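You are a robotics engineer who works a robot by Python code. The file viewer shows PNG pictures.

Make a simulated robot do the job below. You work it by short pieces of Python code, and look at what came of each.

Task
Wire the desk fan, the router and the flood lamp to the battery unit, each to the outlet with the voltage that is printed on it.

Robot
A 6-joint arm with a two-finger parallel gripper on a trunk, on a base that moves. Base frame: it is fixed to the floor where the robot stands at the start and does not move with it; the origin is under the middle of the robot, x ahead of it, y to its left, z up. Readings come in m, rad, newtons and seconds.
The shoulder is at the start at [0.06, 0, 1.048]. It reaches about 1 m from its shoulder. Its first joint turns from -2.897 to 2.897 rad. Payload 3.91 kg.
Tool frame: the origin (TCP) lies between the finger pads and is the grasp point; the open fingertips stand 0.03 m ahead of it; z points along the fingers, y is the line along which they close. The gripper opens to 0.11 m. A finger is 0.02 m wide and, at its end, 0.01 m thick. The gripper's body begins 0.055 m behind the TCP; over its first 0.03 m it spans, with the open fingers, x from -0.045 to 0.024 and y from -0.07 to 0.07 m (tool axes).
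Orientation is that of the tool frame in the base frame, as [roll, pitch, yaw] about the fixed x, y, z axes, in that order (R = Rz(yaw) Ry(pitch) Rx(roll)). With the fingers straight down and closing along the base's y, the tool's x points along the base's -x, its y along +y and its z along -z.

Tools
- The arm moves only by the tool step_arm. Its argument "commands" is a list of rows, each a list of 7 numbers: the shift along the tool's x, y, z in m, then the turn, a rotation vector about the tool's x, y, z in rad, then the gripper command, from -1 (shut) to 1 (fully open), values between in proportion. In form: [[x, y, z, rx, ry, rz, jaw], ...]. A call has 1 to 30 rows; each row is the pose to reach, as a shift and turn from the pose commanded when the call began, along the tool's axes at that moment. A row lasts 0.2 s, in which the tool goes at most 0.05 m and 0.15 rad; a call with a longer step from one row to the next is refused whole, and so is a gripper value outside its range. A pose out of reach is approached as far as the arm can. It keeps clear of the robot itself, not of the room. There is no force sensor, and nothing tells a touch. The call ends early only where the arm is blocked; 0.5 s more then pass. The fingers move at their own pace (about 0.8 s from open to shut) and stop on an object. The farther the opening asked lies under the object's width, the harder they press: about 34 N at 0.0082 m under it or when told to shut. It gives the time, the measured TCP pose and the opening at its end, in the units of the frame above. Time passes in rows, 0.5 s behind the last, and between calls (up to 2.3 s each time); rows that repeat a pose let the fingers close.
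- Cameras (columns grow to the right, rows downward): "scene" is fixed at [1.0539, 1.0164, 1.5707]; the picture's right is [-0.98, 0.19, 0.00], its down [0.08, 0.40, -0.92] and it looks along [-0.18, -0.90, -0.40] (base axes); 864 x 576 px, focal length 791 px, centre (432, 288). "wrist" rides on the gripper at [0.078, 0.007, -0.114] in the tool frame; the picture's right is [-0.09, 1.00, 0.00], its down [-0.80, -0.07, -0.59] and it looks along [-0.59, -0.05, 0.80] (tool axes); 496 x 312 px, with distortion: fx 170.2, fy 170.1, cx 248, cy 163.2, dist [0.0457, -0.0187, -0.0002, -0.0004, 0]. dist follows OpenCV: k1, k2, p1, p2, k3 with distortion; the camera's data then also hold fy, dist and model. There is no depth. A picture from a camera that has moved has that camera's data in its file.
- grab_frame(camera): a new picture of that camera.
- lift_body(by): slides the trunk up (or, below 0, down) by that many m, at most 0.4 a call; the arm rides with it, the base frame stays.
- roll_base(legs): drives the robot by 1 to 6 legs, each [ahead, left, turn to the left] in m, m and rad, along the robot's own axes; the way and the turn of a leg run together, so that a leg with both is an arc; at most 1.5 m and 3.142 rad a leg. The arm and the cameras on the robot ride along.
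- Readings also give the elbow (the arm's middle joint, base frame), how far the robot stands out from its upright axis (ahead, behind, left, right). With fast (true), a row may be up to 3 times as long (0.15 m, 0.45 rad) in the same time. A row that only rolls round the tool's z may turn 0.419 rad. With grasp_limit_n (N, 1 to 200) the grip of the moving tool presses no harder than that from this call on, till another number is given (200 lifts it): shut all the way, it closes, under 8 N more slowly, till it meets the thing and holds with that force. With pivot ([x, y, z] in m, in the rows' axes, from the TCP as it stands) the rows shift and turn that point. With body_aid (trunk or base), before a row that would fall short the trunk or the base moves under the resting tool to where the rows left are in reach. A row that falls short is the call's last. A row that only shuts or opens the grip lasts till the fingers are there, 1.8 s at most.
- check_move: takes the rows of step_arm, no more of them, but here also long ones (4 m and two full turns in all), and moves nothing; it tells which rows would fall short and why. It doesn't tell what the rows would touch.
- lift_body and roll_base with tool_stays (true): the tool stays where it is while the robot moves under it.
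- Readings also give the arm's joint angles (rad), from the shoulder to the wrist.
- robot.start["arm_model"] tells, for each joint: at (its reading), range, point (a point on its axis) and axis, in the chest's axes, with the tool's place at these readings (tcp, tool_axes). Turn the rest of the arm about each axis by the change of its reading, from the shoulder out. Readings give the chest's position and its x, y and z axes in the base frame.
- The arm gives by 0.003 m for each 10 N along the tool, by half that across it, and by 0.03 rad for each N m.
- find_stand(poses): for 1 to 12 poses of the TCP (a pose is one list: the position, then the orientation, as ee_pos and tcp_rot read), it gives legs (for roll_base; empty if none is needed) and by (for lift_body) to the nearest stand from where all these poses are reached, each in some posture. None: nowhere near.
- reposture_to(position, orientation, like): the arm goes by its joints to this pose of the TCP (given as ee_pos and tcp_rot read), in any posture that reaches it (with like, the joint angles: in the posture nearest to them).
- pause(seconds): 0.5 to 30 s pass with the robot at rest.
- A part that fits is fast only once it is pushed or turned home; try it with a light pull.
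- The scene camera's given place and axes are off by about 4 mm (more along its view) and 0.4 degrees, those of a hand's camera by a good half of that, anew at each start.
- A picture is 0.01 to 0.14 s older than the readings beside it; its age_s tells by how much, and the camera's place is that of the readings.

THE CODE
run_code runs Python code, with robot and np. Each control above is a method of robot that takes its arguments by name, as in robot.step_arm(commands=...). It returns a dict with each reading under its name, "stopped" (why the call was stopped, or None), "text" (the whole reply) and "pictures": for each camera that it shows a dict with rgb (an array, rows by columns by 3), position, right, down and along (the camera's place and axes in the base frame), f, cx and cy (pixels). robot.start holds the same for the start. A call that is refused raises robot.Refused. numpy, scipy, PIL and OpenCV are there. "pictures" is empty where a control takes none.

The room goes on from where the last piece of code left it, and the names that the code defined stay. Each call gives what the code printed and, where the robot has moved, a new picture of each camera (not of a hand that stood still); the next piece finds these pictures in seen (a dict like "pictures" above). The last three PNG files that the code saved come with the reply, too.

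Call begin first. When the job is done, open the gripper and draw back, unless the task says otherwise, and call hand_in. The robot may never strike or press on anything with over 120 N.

Request:
begin()

```text
The code runs in /workdir/runs/start0.
time: 0.0
ee_pos: [0.4984, 0.0872, 1.1015]
tcp_rot: [-3.139, 0.003, 3.141]
grip_width: 0.11
joint angles: [-0.326, 0.393, 0.0, 1.492, 0.005, 1.257, 0.325]
elbow: [0.1736, 0.0383, 1.4663]
trunk travel left (down, up): [-0.463, 0.077]
robot x, y, heading: [-0.0025, 0.0013, -0.004]
stands out: [0.544, 0.281, 0.281, 0.28]
chest position: [-0.0045, 0.0054, 1.0488]
chest axes: [[1.0, 0.0003, 0.0034], [-0.0002, 1.0, -0.0047], [-0.0034, 0.0047, 1.0]]
at 0 s; pictures: scene, wrist
```

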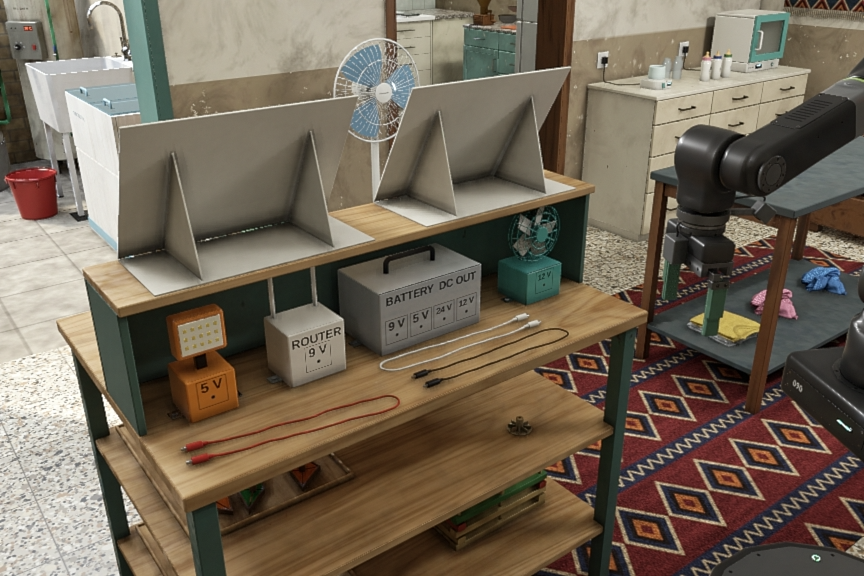

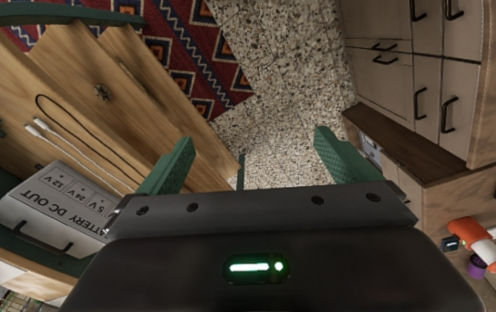

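```python
import pprint
s=robot.start
for k,v in s.items():
    if k!='pictures': print(k, v)
for c,p in s['pictures'].items():
    print(c,{k:(v if k!='rgb' else v.shape) for k,v in p.items()})
from PIL import Image
im=Image.fromarray(s['pictures']['scene']['rgb'])
im.crop((140,180,660,500)).resize((1560,960),Image.LANCZOS).save('a.png')
```

```text
stopped None
text time: 0.0
ee_pos: [0.4984, 0.0872, 1.1015]
tcp_rot: [-3.139, 0.003, 3.141]
grip_width: 0.11
joint angles: [-0.326, 0.393, 0.0, 1.492, 0.005, 1.257, 0.325]
elbow: [0.1736, 0.0383, 1.4663]
trunk travel left (down, up): [-0.463, 0.077]
robot x, y, heading: [-0.0025, 0.0013, -0.004]
stands out: [0.544, 0.281, 0.281, 0.28]
chest position: [-0.0045, 0.0054, 1.0488]
chest axes: [[1.0, 0.0003, 0.0034], [-0.0002, 1.0, -0.0047], [-0.0034, 0.0047, 1.0]]
time 0.0
ee_pos [0.4984, 0.0872, 1.1015]
tcp_rot [-3.139, 0.003, 3.141]
grip_width 0.11
joint angles [-0.326, 0.393, 0.0, 1.492, 0.005, 1.257, 0.325]
elbow [0.1736, 0.0383, 1.4663]
trunk travel left (down, up) [-0.463, 0.077]
robot x, y, heading [-0.0025, 0.0013, -0.004]
stands out [0.544, 0.281, 0.281, 0.28]
chest position [-0.0045, 0.0054, 1.0488]
chest axes [[1.0, 0.0003, 0.0034], [-0.0002, 1.0, -0.0047], [-0.0034, 0.0047, 1.0]]
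arm_model {'at': [-0.3262, 0.39287, 0.0, 1.49278, 0.00454, 1.25681, 0.32481], 'range': [[-2.86234, 2.86234], [-1.46608, 2.05949], [0.0, 0.0], [0.03491, 2.6529], [-2.86234, 2.86234], [-2.00713, 2.00713], [-3.00197, 3.00197]], 'point': [[0.0629, -0.0041, -0.1807], [0.0635, -0.005, -0.0007], [0.1107, 0.0103, 0.1184], [0.1771, 0.031, 0.4155], [0.2659, 0.0615, 0.3321], [0.5069, 0.0748, 0.2553], [0.5066, 0.0754, 0.1853]], 'axis': [[-0.0034, 0.0047, -1.0], [-0.3204, 0.9473, 0.0056], [0.0, 0.0, 0.0], [-0.3204, 0.9473, 0.0056], [0.8997, 0.3062, -0.3112], [-0.3191, 0.9477, 0.0099], [-0.0055, 0.0086, -0.9999]], 'slides': [False, False, False, False, False, False, False], 'tcp': [0.5058, 0.0765, 0.0503], 'tool_axes': [[-1.0, 0.0, 0.0055], [0.0001, 1.0, 0.0086], [-0.0055, 0.0086, -0.9999]]}
scene {'position': array([1.0539, 1.0164, 1.5707]), 'right': array([-0.9809,  0.1945,  0.    ]), 'down': array([ 0.0785,  0.3957, -0.915 ]), 'along': array([-0.178 , -0.8975, -0.4034]), 'f': 791.3, 'cx': 432.0, 'cy': 288.0, 'age_s': 0.084, 'rgb': (576, 864, 3)}
wrist {'position': array([0.4207, 0.0943, 1.2153]), 'right': array([8.830e-02, 9.961e-01, 4.000e-04]), 'down': array([ 0.8006, -0.0712,  0.5951]), 'along': array([ 0.5927, -0.0522, -0.8037]), 'f': 170.2, 'cx': 248.0, 'cy': 163.2, 'fy': 170.1, 'dist': array([ 0.0457, -0.0187, -0.0002, -0.0004,  0.    ]), 'model': 'radial', 'age_s': 0.036, 'rgb': (312, 496, 3)}
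at 0 s; pictures: a.png
```

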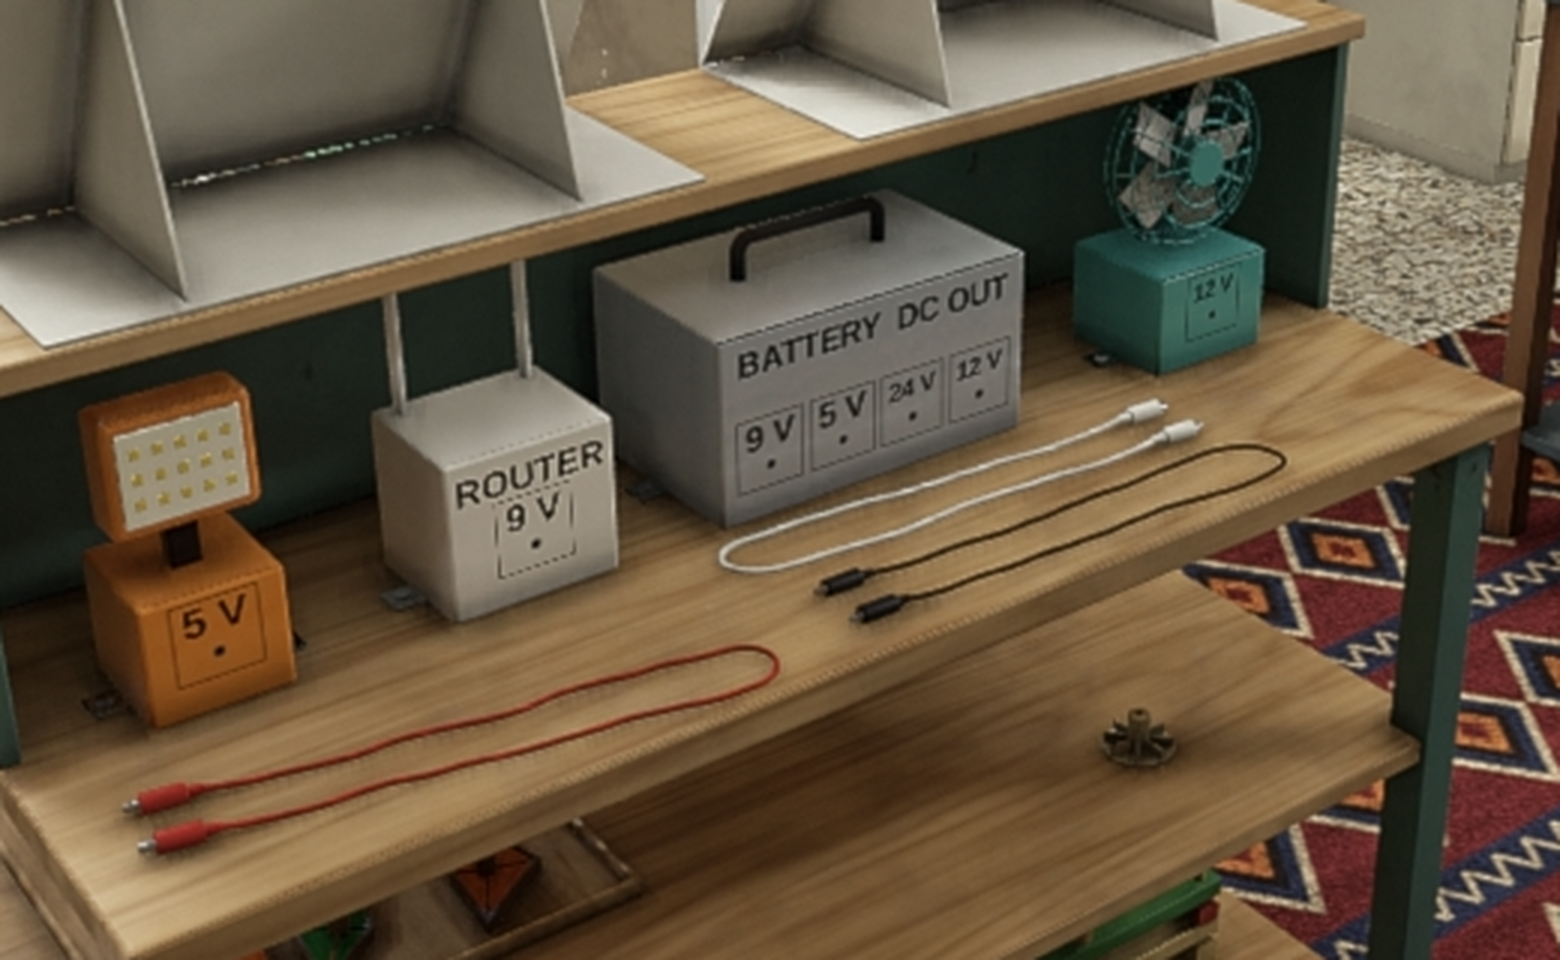

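```python
import cv2
from scipy.spatial.transform import Rotation as Rot
np.set_printoptions(precision=4,suppress=True)
def ray(p,u,v):
    if 'dist' in p:
        K=np.array([[p['f'],0,p['cx']],[0,p['fy'],p['cy']],[0,0,1]])
        x,y=cv2.undistortPointsIter(np.array([[[u,v]]],float),K,np.array(p['dist']),None,None,(3,100,1e-9))[0,0]
    else:
        x,y=(u-p['cx'])/p['f'],(v-p['cy'])/p['f']
    d=x*np.array(p['right'])+y*np.array(p['down'])+np.array(p['along'])
    return np.array(p['position']),d/np.linalg.norm(d)
def proj(p,X):
    X=np.atleast_2d(X)-np.array(p['position'])
    c=np.stack([X@p['right'],X@p['down'],X@p['along']],1)
    x,y=c[:,0]/c[:,2],c[:,1]/c[:,2]
    if 'dist' in p:
        k1,k2,p1,p2,k3=p['dist'];r2=x*x+y*y;g=1+k1*r2+k2*r2*r2
        x,y=x*g+2*p1*x*y+p2*(r2+2*x*x),y*g+p1*(r2+2*y*y)+2*p2*x*y
    return np.stack([x*p['f']+p['cx'],y*p.get('fy',p['f'])+p['cy']],1).squeeze()
def tri(obs):
    A=np.zeros((3,3));b=np.zeros(3);rs=[]
    for p,u,v in obs:
        o,d=ray(p,u,v);M=np.eye(3)-np.outer(d,d);A+=M;b+=M@o;rs.append((o,M))
    X=np.linalg.solve(A,b)
    return X,[round(float(np.linalg.norm(M@(X-o))),4) for o,M in rs]
def onz(p,u,v,z):
    o,d=ray(p,u,v);return o+d*(z-o[2])/d[2]
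def zoom(p,box,sc,name,grid=0):
    im=Image.fromarray(p['rgb']).crop(box).resize(((box[2]-box[0])*sc,(box[3]-box[1])*sc),Image.BICUBIC)
    im.save(name)
S0=s['pictures']['scene'];W0=s['pictures']['wrist']
zoom(W0,(0,0,248,312),5,'a.png')
for a,b in [((519,427),(101,92)),((533,324),(30,129)),((522,317),(38,122)),((568,333),(40,97))]:
    print(tri([(S0,*a),(W0,*b)]))
```

```text
(array([ 0.5489, -0.4762,  0.5246]), [0.0022, 0.0022])
(array([ 0.5521, -0.427 ,  0.8294]), [0.0095, 0.0095])
(array([ 0.5569, -0.4549,  0.8099]), [0.0135, 0.0135])
(array([ 0.4912, -0.3682,  0.8216]), [0.0002, 0.0002])
at 0 s; pictures: a.png
```

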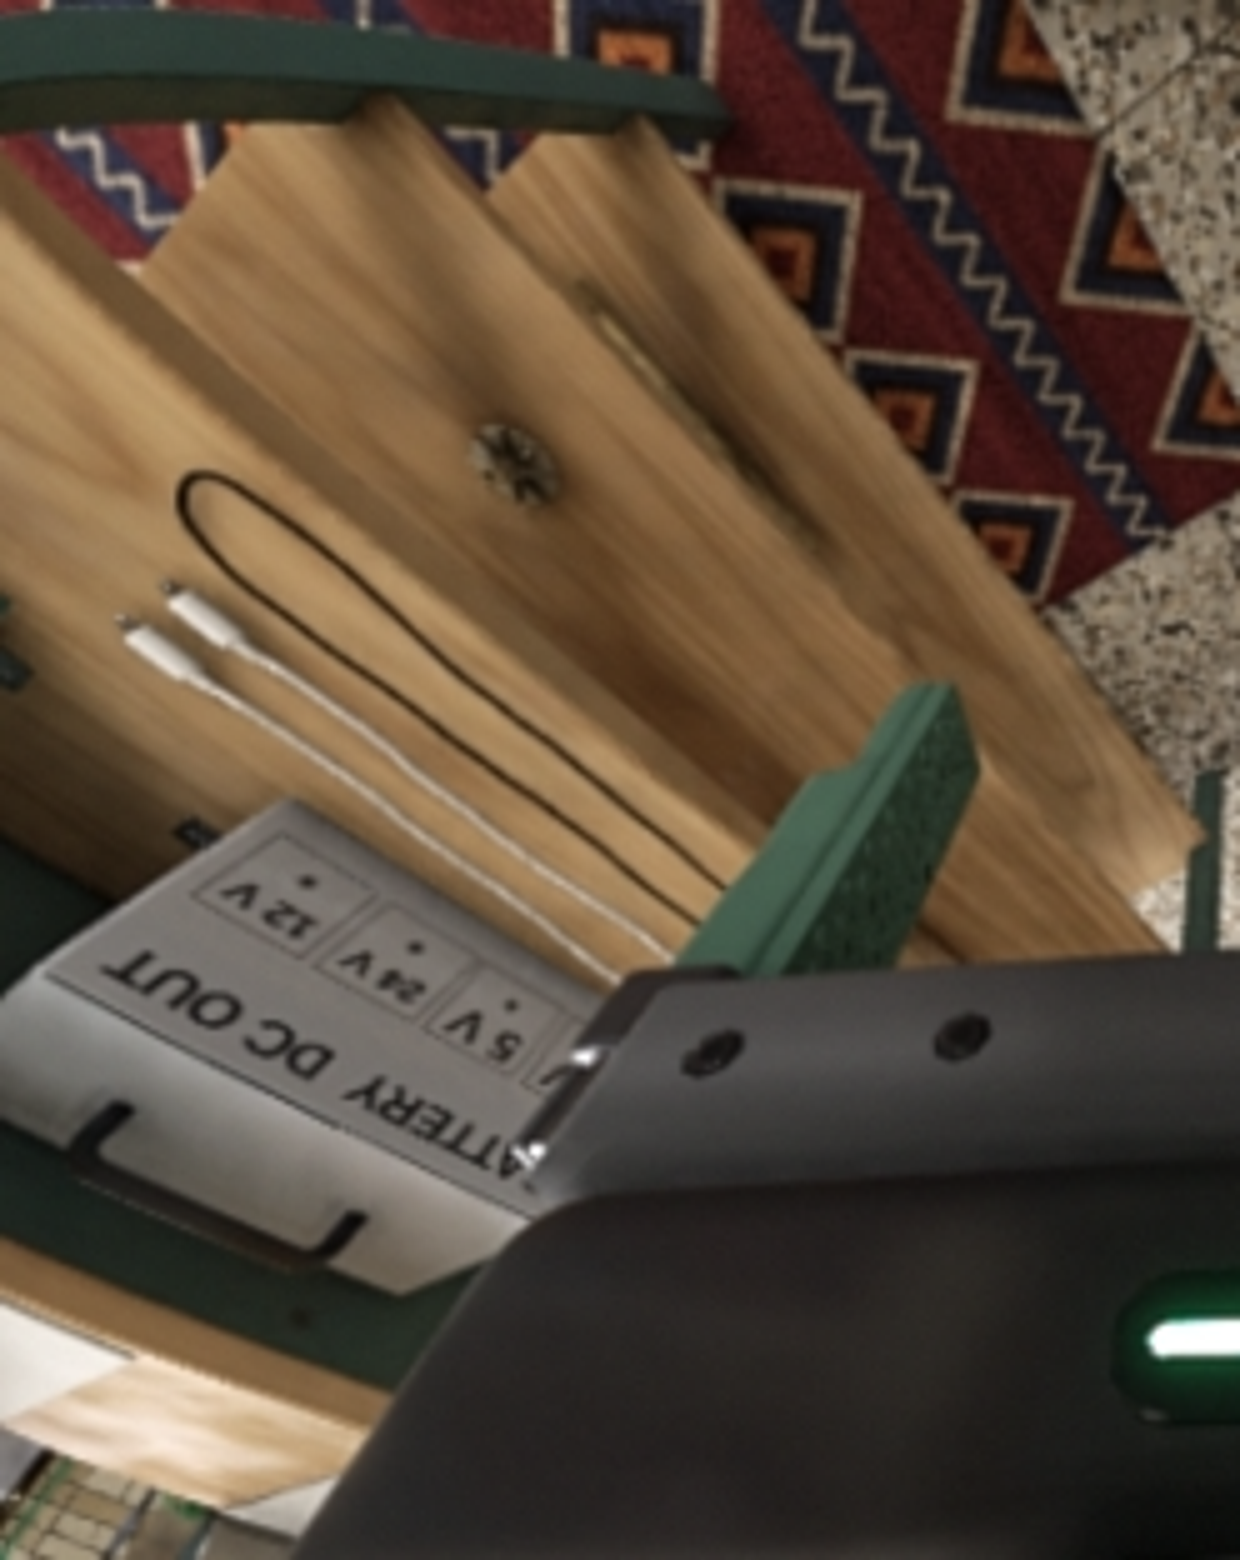

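```python
def sc(u,v): return (140+(u+.5)/3-.5,180+(v+.5)/3-.5)
def wr(u,v): return ((u+.5)/5-.5,(v+.5)/5-.5)
for a,b in [((980,393),(307,881)),((912,415),(415,947)),((843,439),(511,1005)),((1018,428),(288,797)),((1147,410),(155,648)),((1183,431),(200,615))]:
    print(tri([(S0,*sc(*a)),(W0,*wr(*b))]))
z=0.82
for n,uv in dict(FL=(185,497),FR=(647,310),BL=(57,320),red1=sc(165,798),red2=sc(182,838),blk1=sc(845,580),blk2=sc(880,608),lampFL=sc(158,726),lampFR=sc(295,680),rFL=sc(458,620),rFR=sc(618,568),bFL=sc(727,525),bFR=sc(1018,428),fFL=sc(1160,374),fFR=sc(1258,342)).items():
    print(n,onz(S0,*uv,z))
```

```text
(array([ 0.6891, -0.4465,  0.8515]), [0.0029, 0.0029])
(array([ 0.743 , -0.4223,  0.8509]), [0.003, 0.003])
(array([ 0.7962, -0.3969,  0.8504]), [0.0026, 0.0026])
(array([ 0.6562, -0.4655,  0.8134]), [0.0013, 0.0013])
(array([ 0.5622, -0.4564,  0.8219]), [0.0027, 0.0027])
(array([ 0.5477, -0.4181,  0.8228]), [0.0022, 0.0022])
FL [1.2272 0.0229 0.82  ]
FR [ 0.2796 -0.4429  0.82  ]
BL [ 1.5483 -0.6433  0.82  ]
red1 [ 1.2229 -0.1076  0.82  ]
red2 [ 1.2114 -0.0687  0.82  ]
blk1 [ 0.82   -0.2669  0.82  ]
blk2 [ 0.8051 -0.2288  0.82  ]
lampFL [ 1.232  -0.1805  0.82  ]
lampFR [ 1.157  -0.2148  0.82  ]
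rFL [ 1.061 -0.265  0.82 ]
rFR [ 0.9588 -0.3099  0.82  ]
bFL [ 0.883  -0.3529  0.82  ]
bFR [ 0.6594 -0.4555  0.82  ]
fFL [ 0.5325 -0.5233  0.82  ]
fFR [ 0.4407 -0.5647  0.82  ]
at 0 s; pictures: none, as the robot has not moved
```

```python
ang=np.radians(26.0)
U=np.array([np.cos(ang),np.sin(ang),0]);N=np.array([-np.sin(ang),np.cos(ang),0]);Z=np.array([0,0,1.])
O=np.array([0.2796,-0.4429,0])
def B(X): X=np.array(X)-O; return np.array([X@U,X@N,X[2]])
def Wd(u,n,z): return O+u*U+n*N+z*Z
for uv in [(358,100),(345,50),(335,0),(342,112),(350,150),(145,22),(240,190)]:
    print(uv,onz(W0,*uv,0),B(onz(W0,*uv,0)))
print(B([0,0,0]),B(S0['position']))
zoom(W0,(200,0,496,312),4,'a.png')
zoom(S0,(620,60,864,420),4,'b.png')
```

```text
(358, 100) [0.8457 0.8159 0.    ] [1.0606 0.8833 0.    ]
(345, 50) [0.5446 0.6549 0.    ] [0.7194 0.8706 0.    ]
(335, 0) [0.3218 0.5505 0.    ] [0.4734 0.8744 0.    ]
(342, 112) [0.9208 0.7284 0.    ] [1.0898 0.7717 0.    ]
(350, 150) [1.2562 0.8708 0.    ] [1.4537 0.7526 0.    ]
(145, 22) [ 0.3207 -0.4553  0.    ] [ 0.0315 -0.0291  0.    ]
(240, 190) [ 1.6437 -0.0942  0.    ] [ 1.3789 -0.2846  0.    ]
[-0.0571  0.5206  0.    ] [1.3357 0.9722 1.5707]
at 0 s; pictures: a.png, b.png
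```

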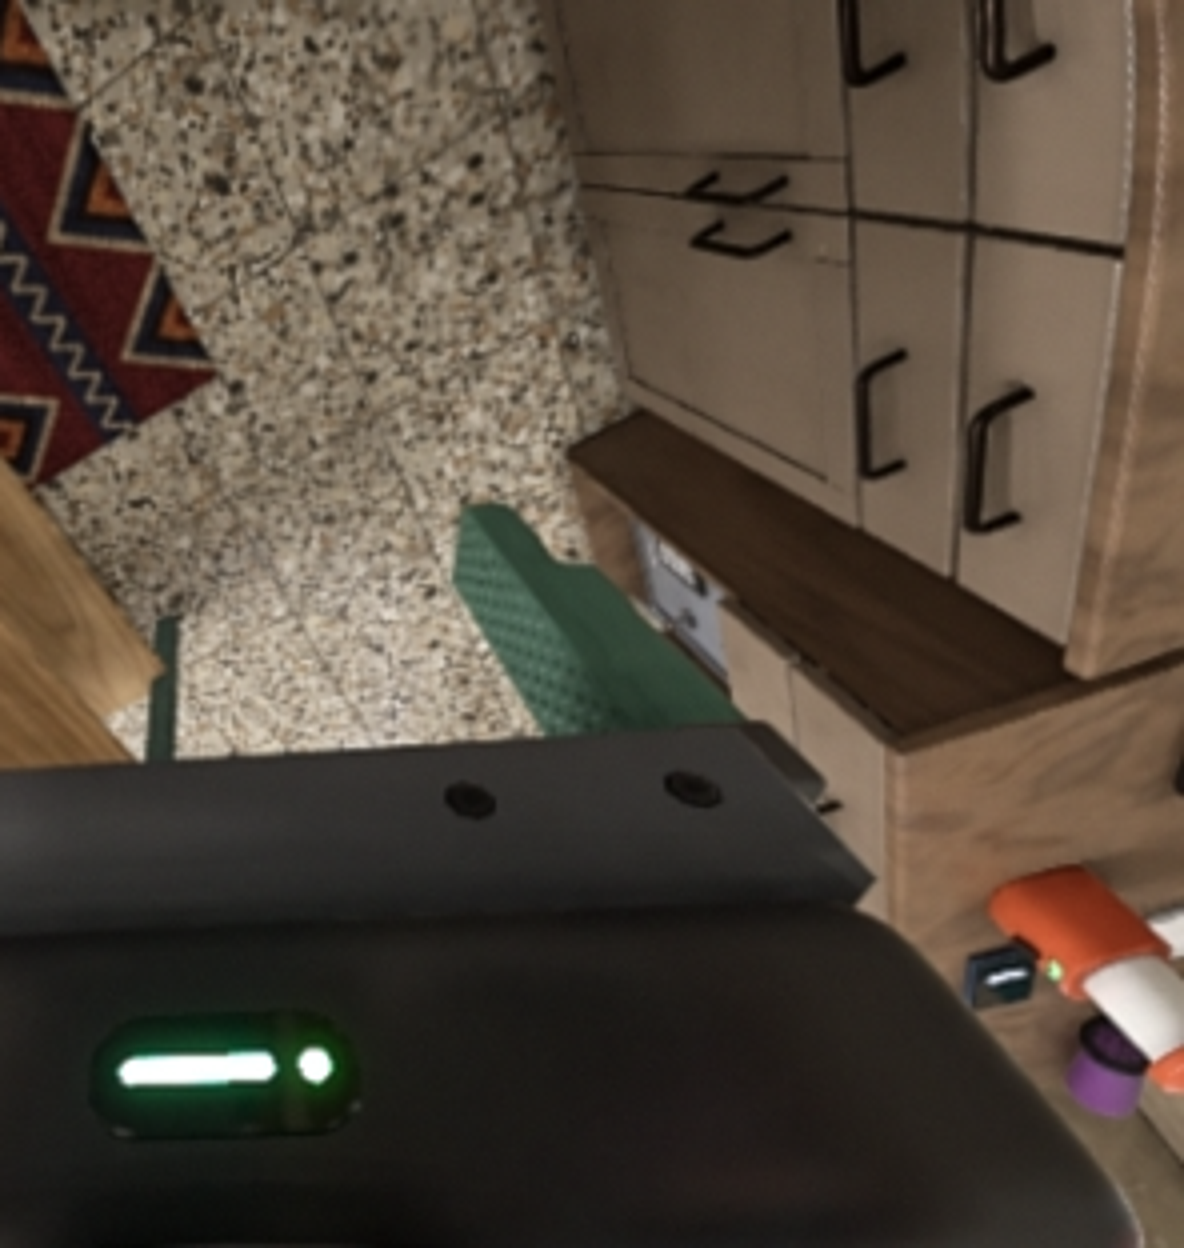

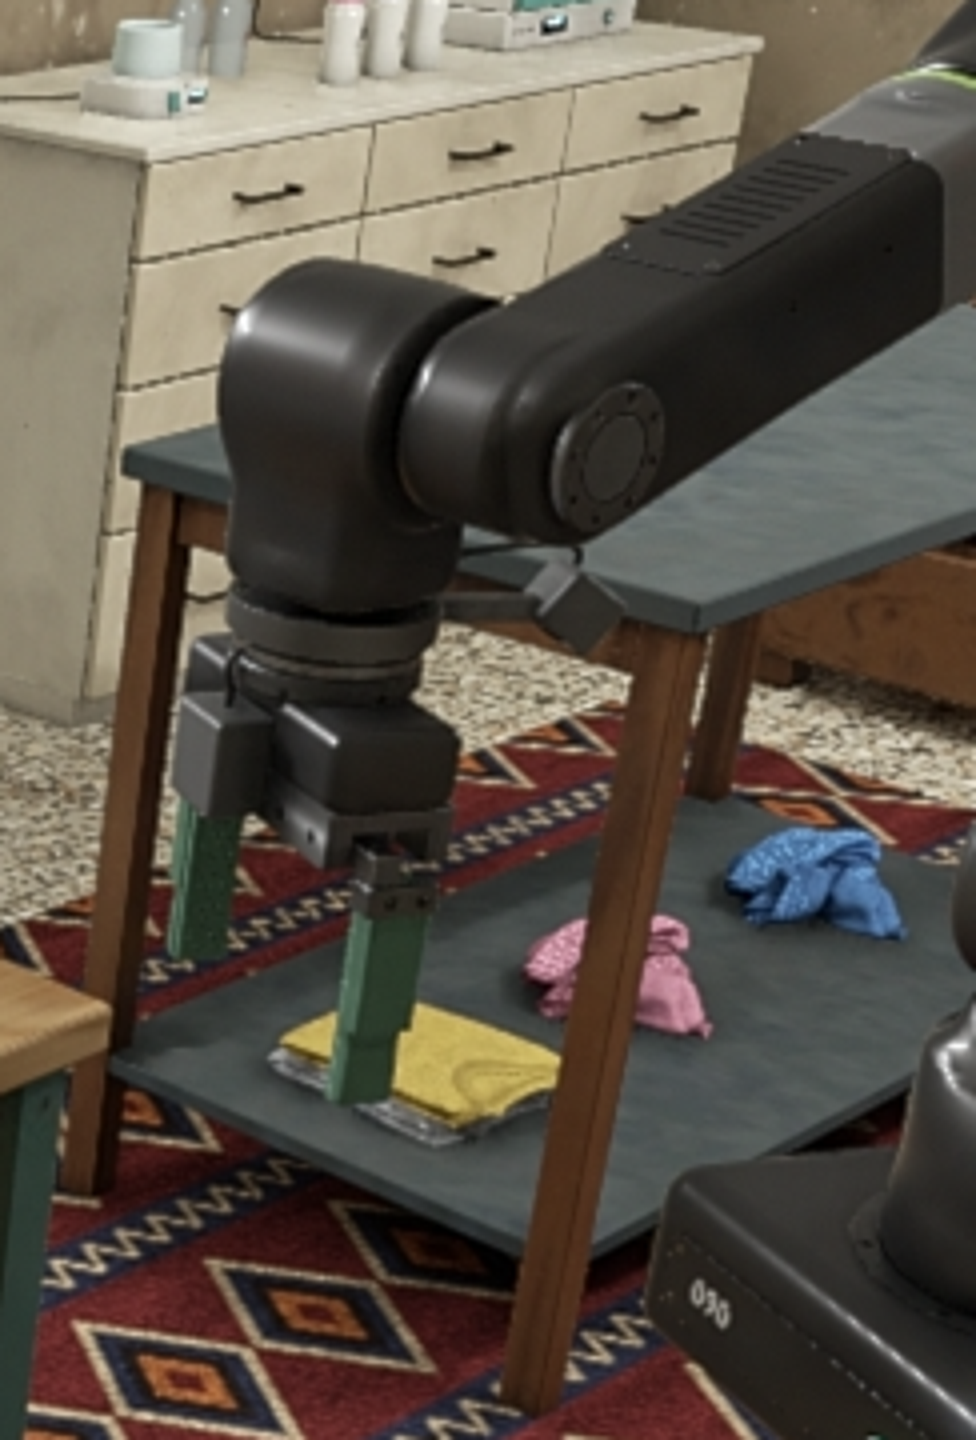

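```python
def onu(p,u,v,uu):
    o,d=ray(p,u,v);return o+d*(uu-B(o)[0])/(d@U)
def onn(p,u,v,nn):
    o,d=ray(p,u,v);return o+d*(nn-B(o)[1])/(d@N)
f=B(onz(S0,143,434,.815));print('wall foot',f)
for uv in [(120,316),(116,308),(83,270),(155,295),(119,259),(119,127)]:
    print(uv,B(onu(S0,*uv,f[0]-(0.04 if uv[1] in(295,259,127) else 0))))
for uv in [(185,497),(647,310),(57,320)]: print(B(onz(S0,*uv,.815)))
st={'pos':np.array(s['ee_pos']),'R':Rot.from_euler('xyz',s['tcp_rot']).as_matrix(),'jaw':1.0,'r':s}
def upd(r):
    st['r']=r
    st['mpos']=np.array(r['ee_pos']);st['mR']=Rot.from_euler('xyz',r['tcp_rot']).as_matrix()
    if r['stopped']: print('STOPPED',r['stopped'])
def toolR(dirv,th):
    # plug points along horizontal dirv; tool tilted by th toward it; camera (+x) behind
    d=np.array(dirv,float);d/=np.linalg.norm(d)
    z=d*np.sin(th)-Z*np.cos(th);x=-d*np.cos(th)-Z*np.sin(th);y=np.cross(z,x)
    return np.stack([x,y,z],1)
def eul(R): return Rot.from_matrix(R).as_euler('xyz')
print(eul(toolR([1,0,0],0)))
```

```text
wall foot [ 1.0483 -0.2035  0.815 ]
(120, 316) [ 1.0483 -0.2176  1.0282]
(116, 308) [ 1.0483 -0.2336  1.0361]
(83, 270) [ 1.0483 -0.4146  1.0416]
(155, 295) [ 1.0083 -0.1539  1.0764]
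(119, 259) [ 1.0083 -0.3241  1.0813]
(119, 127) [ 1.0083 -0.2018  1.3239]
[ 1.054  -0.0032  0.815 ]
[-0.0089 -0.0065  0.815 ]
[ 1.0505 -0.7476  0.815 ]
[3.1416 0.     3.1416]
at 0 s; pictures: none, as the robot has not moved
```

```python
upd(s)
def rows_to(p,R,jaw,step=0.03,rstep=0.1,p0=None,R0=None):
    p0=st['mpos'] if p0 is None else p0;R0=st['mR'] if R0 is None else R0
    dp=R0.T@(np.array(p)-p0);rv=Rot.from_matrix(R0.T@R).as_rotvec()
    n=int(max(1,np.ceil(np.linalg.norm(dp)/step),np.ceil(np.linalg.norm(rv)/rstep)))
    return [[*(dp*i/n),*(rv*i/n),jaw] for i in range(1,n+1)]
def go(p,R=None,jaw=None,step=0.03,rstep=0.1,hold=1,**kw):
    R=st['mR'] if R is None else R
    if jaw is not None: st['jaw']=jaw
    while True:
        rows=rows_to(p,R,st['jaw'],step,rstep)
        last=len(rows)+hold<=30
        rows=rows+[rows[-1]]*hold if last else rows[:min(28,len(rows)-1)]
        r=robot.step_arm(commands=[[float(x) for x in w] for w in rows],**kw);upd(r)
        if last or r['stopped']: break
    e=np.linalg.norm(st['mpos']-p);er=np.linalg.norm(Rot.from_matrix(st['mR'].T@R).as_rotvec())
    print('at',B(st['mpos']),'err %.4f %.4f'%(e,er),'grip',r['grip_width'],'q',r['joint angles'])
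    return r
r=go([0.43,0.0,1.12],toolR([1,0,0],0))
def base_to(u,n,head,**kw):
    x,y,h=st['r']['robot x, y, heading'];T=Wd(u,n,0)
    d=T[:2]-[x,y];a=d@[np.cos(h),np.sin(h)];l=d@[-np.sin(h),np.cos(h)]
    legs=[[float(a),float(l),0.0]]
    if abs(head-h)>0.01: legs.append([0.,0.,float(head-h)])
    r=robot.roll_base(legs=legs,**kw);upd(r);x,y,h=r['robot x, y, heading'];print('base',B([x,y,0]),h,'tool',B(st['mpos']))
    return r
HEAD=ang-np.pi/2
x,y,h=r['robot x, y, heading']
r=robot.roll_base(legs=[[0,0,float(HEAD-h)]]);upd(r);print(r['text'])
r=base_to(0.45,0.44,HEAD);print(r['text'])
```

```text
at [0.3309 0.3314 1.1186] err 0.0022 0.0036 grip 0.11 q [-0.154, 0.216, 0.0, 1.662, 0.007, 1.269, 0.152]
time: 5.3
ee_pos: [0.1897, -0.3891, 1.1186]
tcp_rot: [3.138, -0.003, 2.031]
grip_width: 0.11
joint angles: [-0.168, 0.208, 0.0, 1.667, 0.003, 1.271, 0.166]
elbow: [0.0492, -0.0841, 1.4759]
trunk travel left (down, up): [-0.463, 0.077]
robot x, y, heading: [-0.0016, 0.0039, -1.113]
stands out: [0.479, 0.28, 0.28, 0.28]
chest position: [-0.0003, -0.0001, 1.0482]
chest axes: [[0.4437, -0.8962, -0.0003], [0.8962, 0.4437, 0.0], [0.0002, -0.0003, 1.0]]
base [0.4573 0.4381 0.    ] -1.109 tool [0.4555 0.0061 1.1199]
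time: 8.4
ee_pos: [0.6863, -0.2377, 1.1199]
tcp_rot: [3.14, -0.001, 2.031]
grip_width: 0.11
joint angles: [-0.157, 0.269, 0.0, 1.627, 0.005, 1.267, 0.155]
elbow: [0.563, 0.0431, 1.4761]
trunk travel left (down, up): [-0.463, 0.077]
robot x, y, heading: [0.4986, 0.1513, -1.109]
stands out: [0.477, 0.285, 0.28, 0.28]
chest position: [0.4889, 0.1668, 1.0516]
chest axes: [[0.4451, -0.8953, 0.0187], [0.8955, 0.4451, 0.0003], [-0.0086, 0.0166, 0.9998]]
at 8 s; pictures: scene, wrist
```

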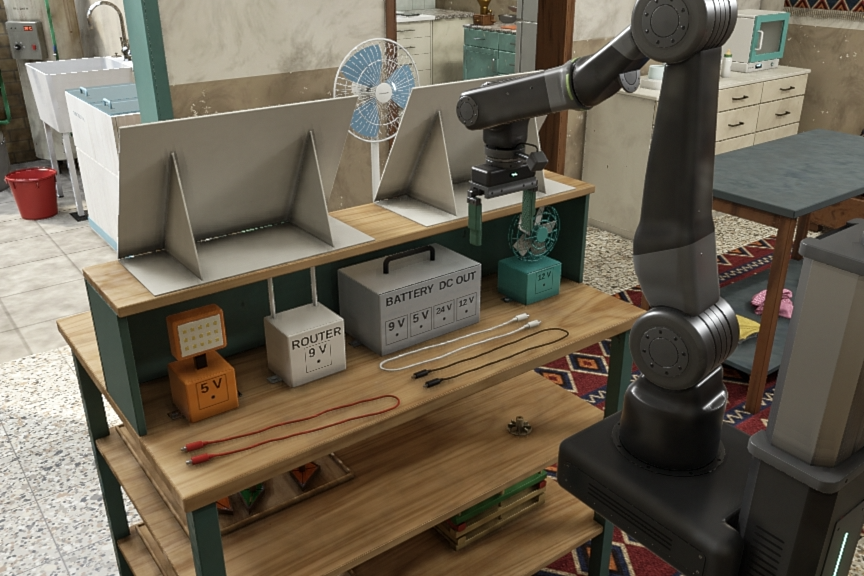

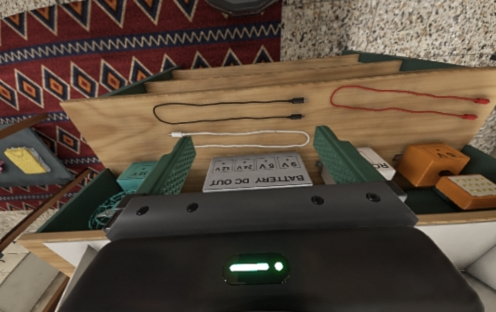

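```python
shots={}
def snap(name,cam='wrist'):
    r=robot.grab_frame(camera=cam);p=r['pictures'][cam]
    p['tp']=st['mpos'].copy();p['tR']=st['mR'].copy();shots[name]=p;return p
shots['S0']=S0
snap('w0')
TH=np.radians(25)
RI=toolR(-N,TH)
go(Wd(0.455,-0.07,0.95),RI);snap('w1')
go(Wd(0.455,-0.12,0.885),RI);snap('w2')
zoom(shots['w1'],(0,0,496,230),3,'a.png');zoom(shots['w2'],(0,0,496,230),3,'b.png')
print(st['r']['text'])
```

```text
at [ 0.4565 -0.0702  0.9492] err 0.0017 0.0052 grip 0.11 q [-0.157, 0.579, 0.0, 1.948, -0.323, 0.215, 0.468]
at [ 0.4562 -0.1065  0.9013] err 0.0212 0.0048 grip 0.11 q [-0.113, 0.744, 0.0, 1.918, -0.702, 0.077, 0.81]
time: 11.9
ee_pos: [0.7363, -0.3387, 0.9013]
tcp_rot: [-3.141, 0.441, 2.024]
grip_width: 0.11
joint angles: [-0.113, 0.744, 0.0, 1.918, -0.702, 0.077, 0.81]
elbow: [0.6637, -0.1163, 1.3992]
out of reach, approached as far as the arm can: row 3 (row 3: the arm can't take that pose from this posture; short by 0.022 m and 0.0 rad)
joints allow a turn about the tool's z of: [2.443, -5.411]
trunk travel left (down, up): [-0.463, 0.077]
robot x, y, heading: [0.4987, 0.1513, -1.109]
stands out: [0.567, 0.284, 0.28, 0.28]
chest position: [0.4888, 0.1673, 1.0498]
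chest axes: [[0.4451, -0.8953, 0.018], [0.8955, 0.4452, -0.0001], [-0.0079, 0.0162, 0.9998]]
at 12 s; pictures: scene, wrist, a.png, b.png
```

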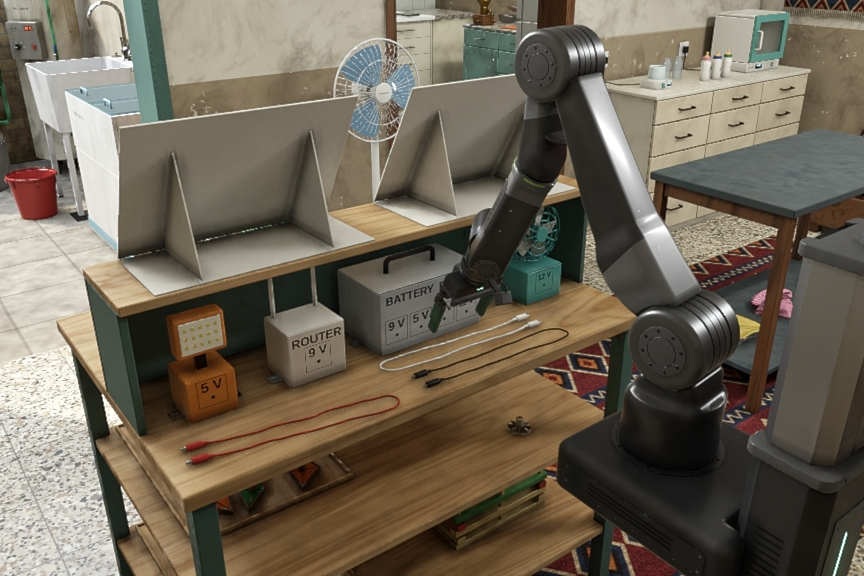

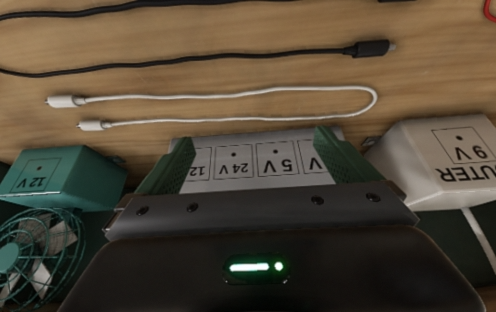

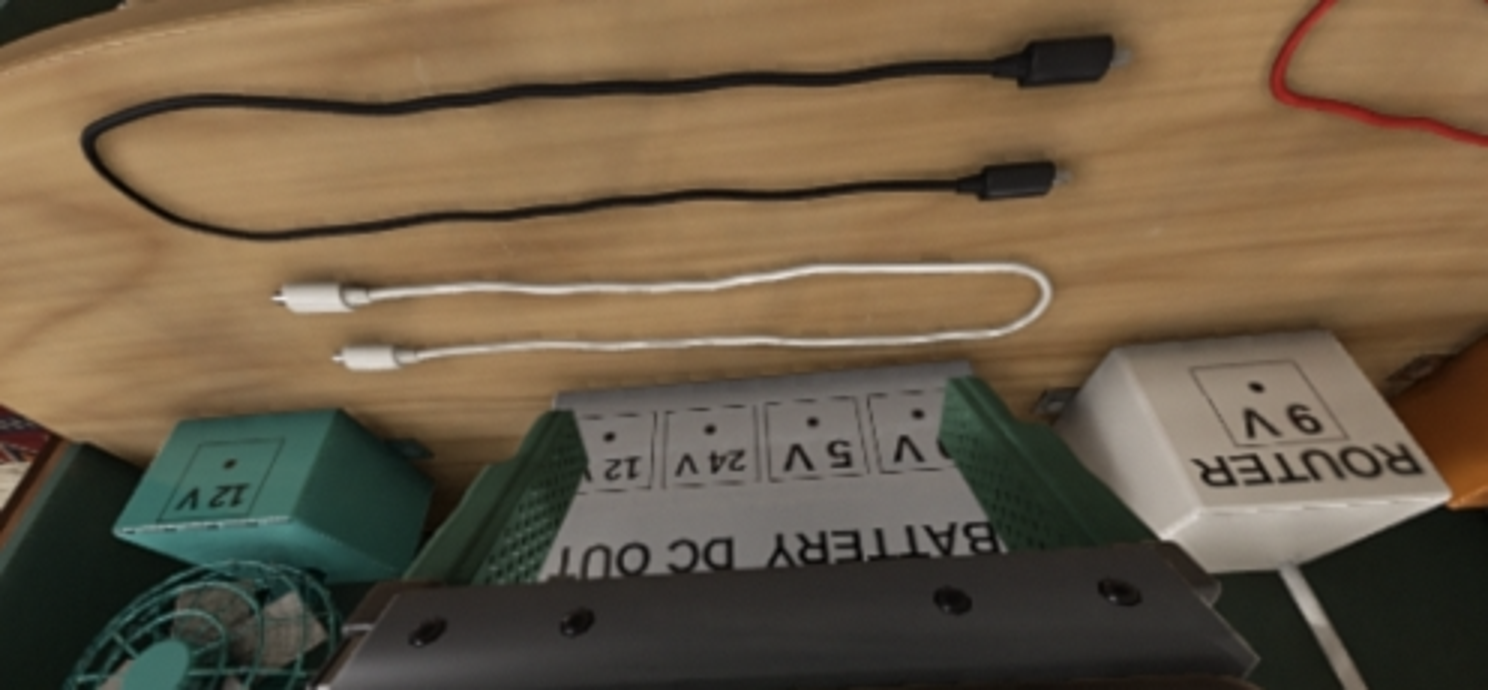

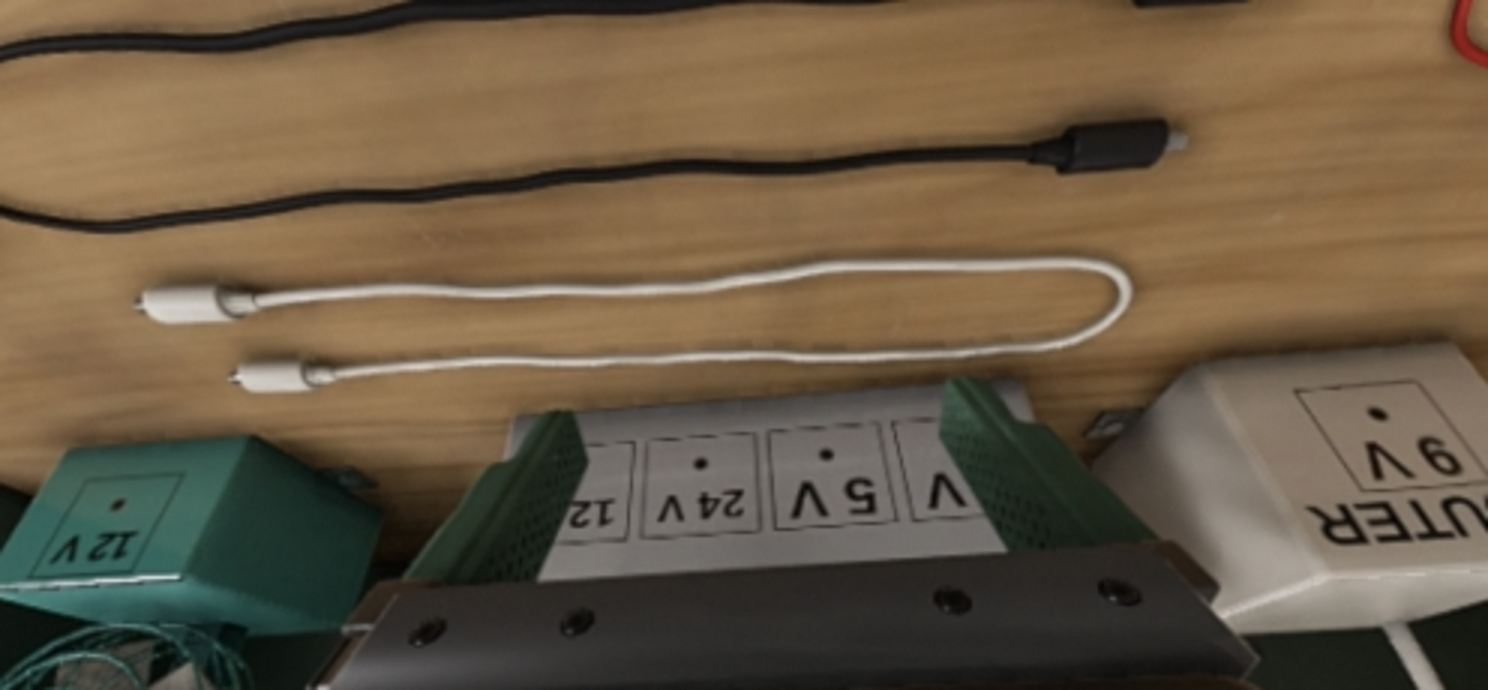

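```python
go(Wd(0.455,-0.07,0.98),RI)
r=robot.lift_body(by=-0.22,tool_stays=True);upd(r);print(r['text'])
```

```text
at [ 0.4551 -0.0699  0.9795] err 0.0005 0.0106 grip 0.11 q [-0.155, 0.508, 0.0, 1.901, -0.185, 0.333, 0.323]
time: 17.0
ee_pos: [0.7189, -0.306, 0.9815]
tcp_rot: [3.138, 0.428, 2.026]
grip_width: 0.11
joint angles: [-0.157, 0.187, 0.0, 1.548, -0.072, 1.0, 0.187]
elbow: [0.5412, 0.0713, 1.2629]
trunk travel left (down, up): [-0.243, 0.297]
robot x, y, heading: [0.4987, 0.1513, -1.109]
stands out: [0.529, 0.285, 0.28, 0.28]
chest position: [0.4909, 0.1633, 0.8312]
chest axes: [[0.4451, -0.8953, 0.0186], [0.8955, 0.4452, -0.0001], [-0.0082, 0.0167, 0.9998]]
at 17 s; pictures: scene, wrist
```

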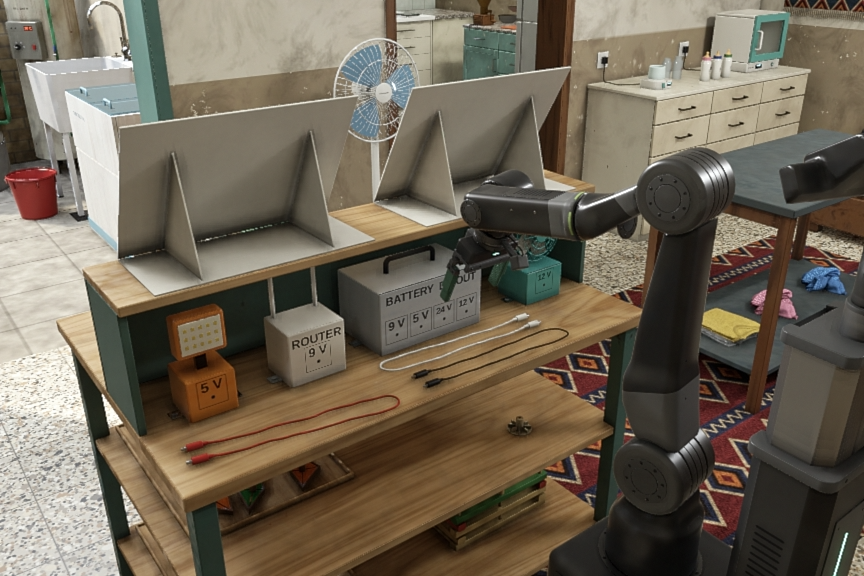

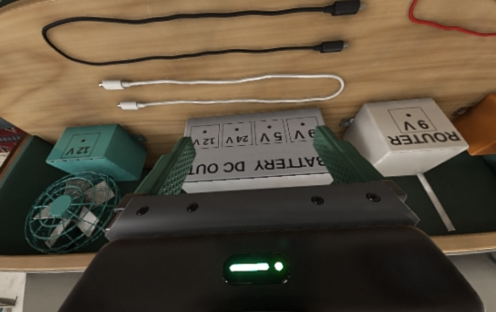

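```python
snap('w3')
def yawd(a): return Rot.from_rotvec([0,0,np.radians(a)]).apply(-N)
views=[('w4',(0.455,-0.125,0.875),0,25),('w5',(0.33,-0.11,0.89),0,25),('w6',(0.20,-0.11,0.885),0,25),('w7',(0.35,-0.06,0.90),25,10),('w8',(0.58,-0.06,0.90),-25,35),('w9',(0.62,-0.11,0.885),0,25),('w10',(0.74,-0.12,0.88),0,25),('w11',(0.86,-0.09,0.90),15,20)]
for n,p,a,t in views:
    go(Wd(*p),toolR(yawd(a),np.radians(t)),hold=2);snap(n)
def sheet(names,fn,box=(0,0,496,200),sc=2,cols=2):
    w,h=(box[2]-box[0])*sc,(box[3]-box[1])*sc
    im=Image.new('RGB',(w*cols,h*((len(names)+cols-1)//cols)))
    for i,n in enumerate(names): im.paste(Image.fromarray(shots[n]['rgb']).crop(box).resize((w,h),Image.BICUBIC),((i%cols)*w,(i//cols)*h))
    im.save(fn)
sheet([v[0] for v in views],'a.png')
```

```text
at [ 0.4549 -0.1258  0.8742] err 0.0012 0.0076 grip 0.11 q [-0.138, 0.408, 0.0, 1.607, -0.082, 0.709, 0.192]
at [ 0.3308 -0.109   0.8904] err 0.0013 0.0034 grip 0.11 q [0.148, 0.389, 0.0, 1.55, 0.079, 0.791, -0.182]
at [ 0.1988 -0.1112  0.8846] err 0.0018 0.0034 grip 0.11 q [0.422, 0.506, 0.0, 1.372, 0.209, 0.887, -0.513]
at [ 0.3518 -0.0592  0.8999] err 0.0020 0.0066 grip 0.11 q [0.134, 0.37, 0.0, 1.492, 0.099, 1.157, -0.604]
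at [ 0.5797 -0.0602  0.8994] err 0.0007 0.0012 grip 0.11 q [-0.576, 0.314, 0.0, 1.81, -0.714, 0.822, 1.464]
at [ 0.6194 -0.1091  0.8854] err 0.0012 0.0025 grip 0.11 q [-0.501, 0.429, 0.0, 1.576, -0.283, 0.785, 0.672]
at [ 0.742  -0.1208  0.8797] err 0.0022 0.0025 grip 0.11 q [-0.693, 0.574, 0.0, 1.389, -0.347, 0.881, 0.881]
at [ 0.859  -0.0904  0.8994] err 0.0012 0.0062 grip 0.11 q [-0.845, 0.656, 0.0, 1.145, -0.201, 1.072, 0.667]
at 32 s; pictures: scene, wrist, a.png
```

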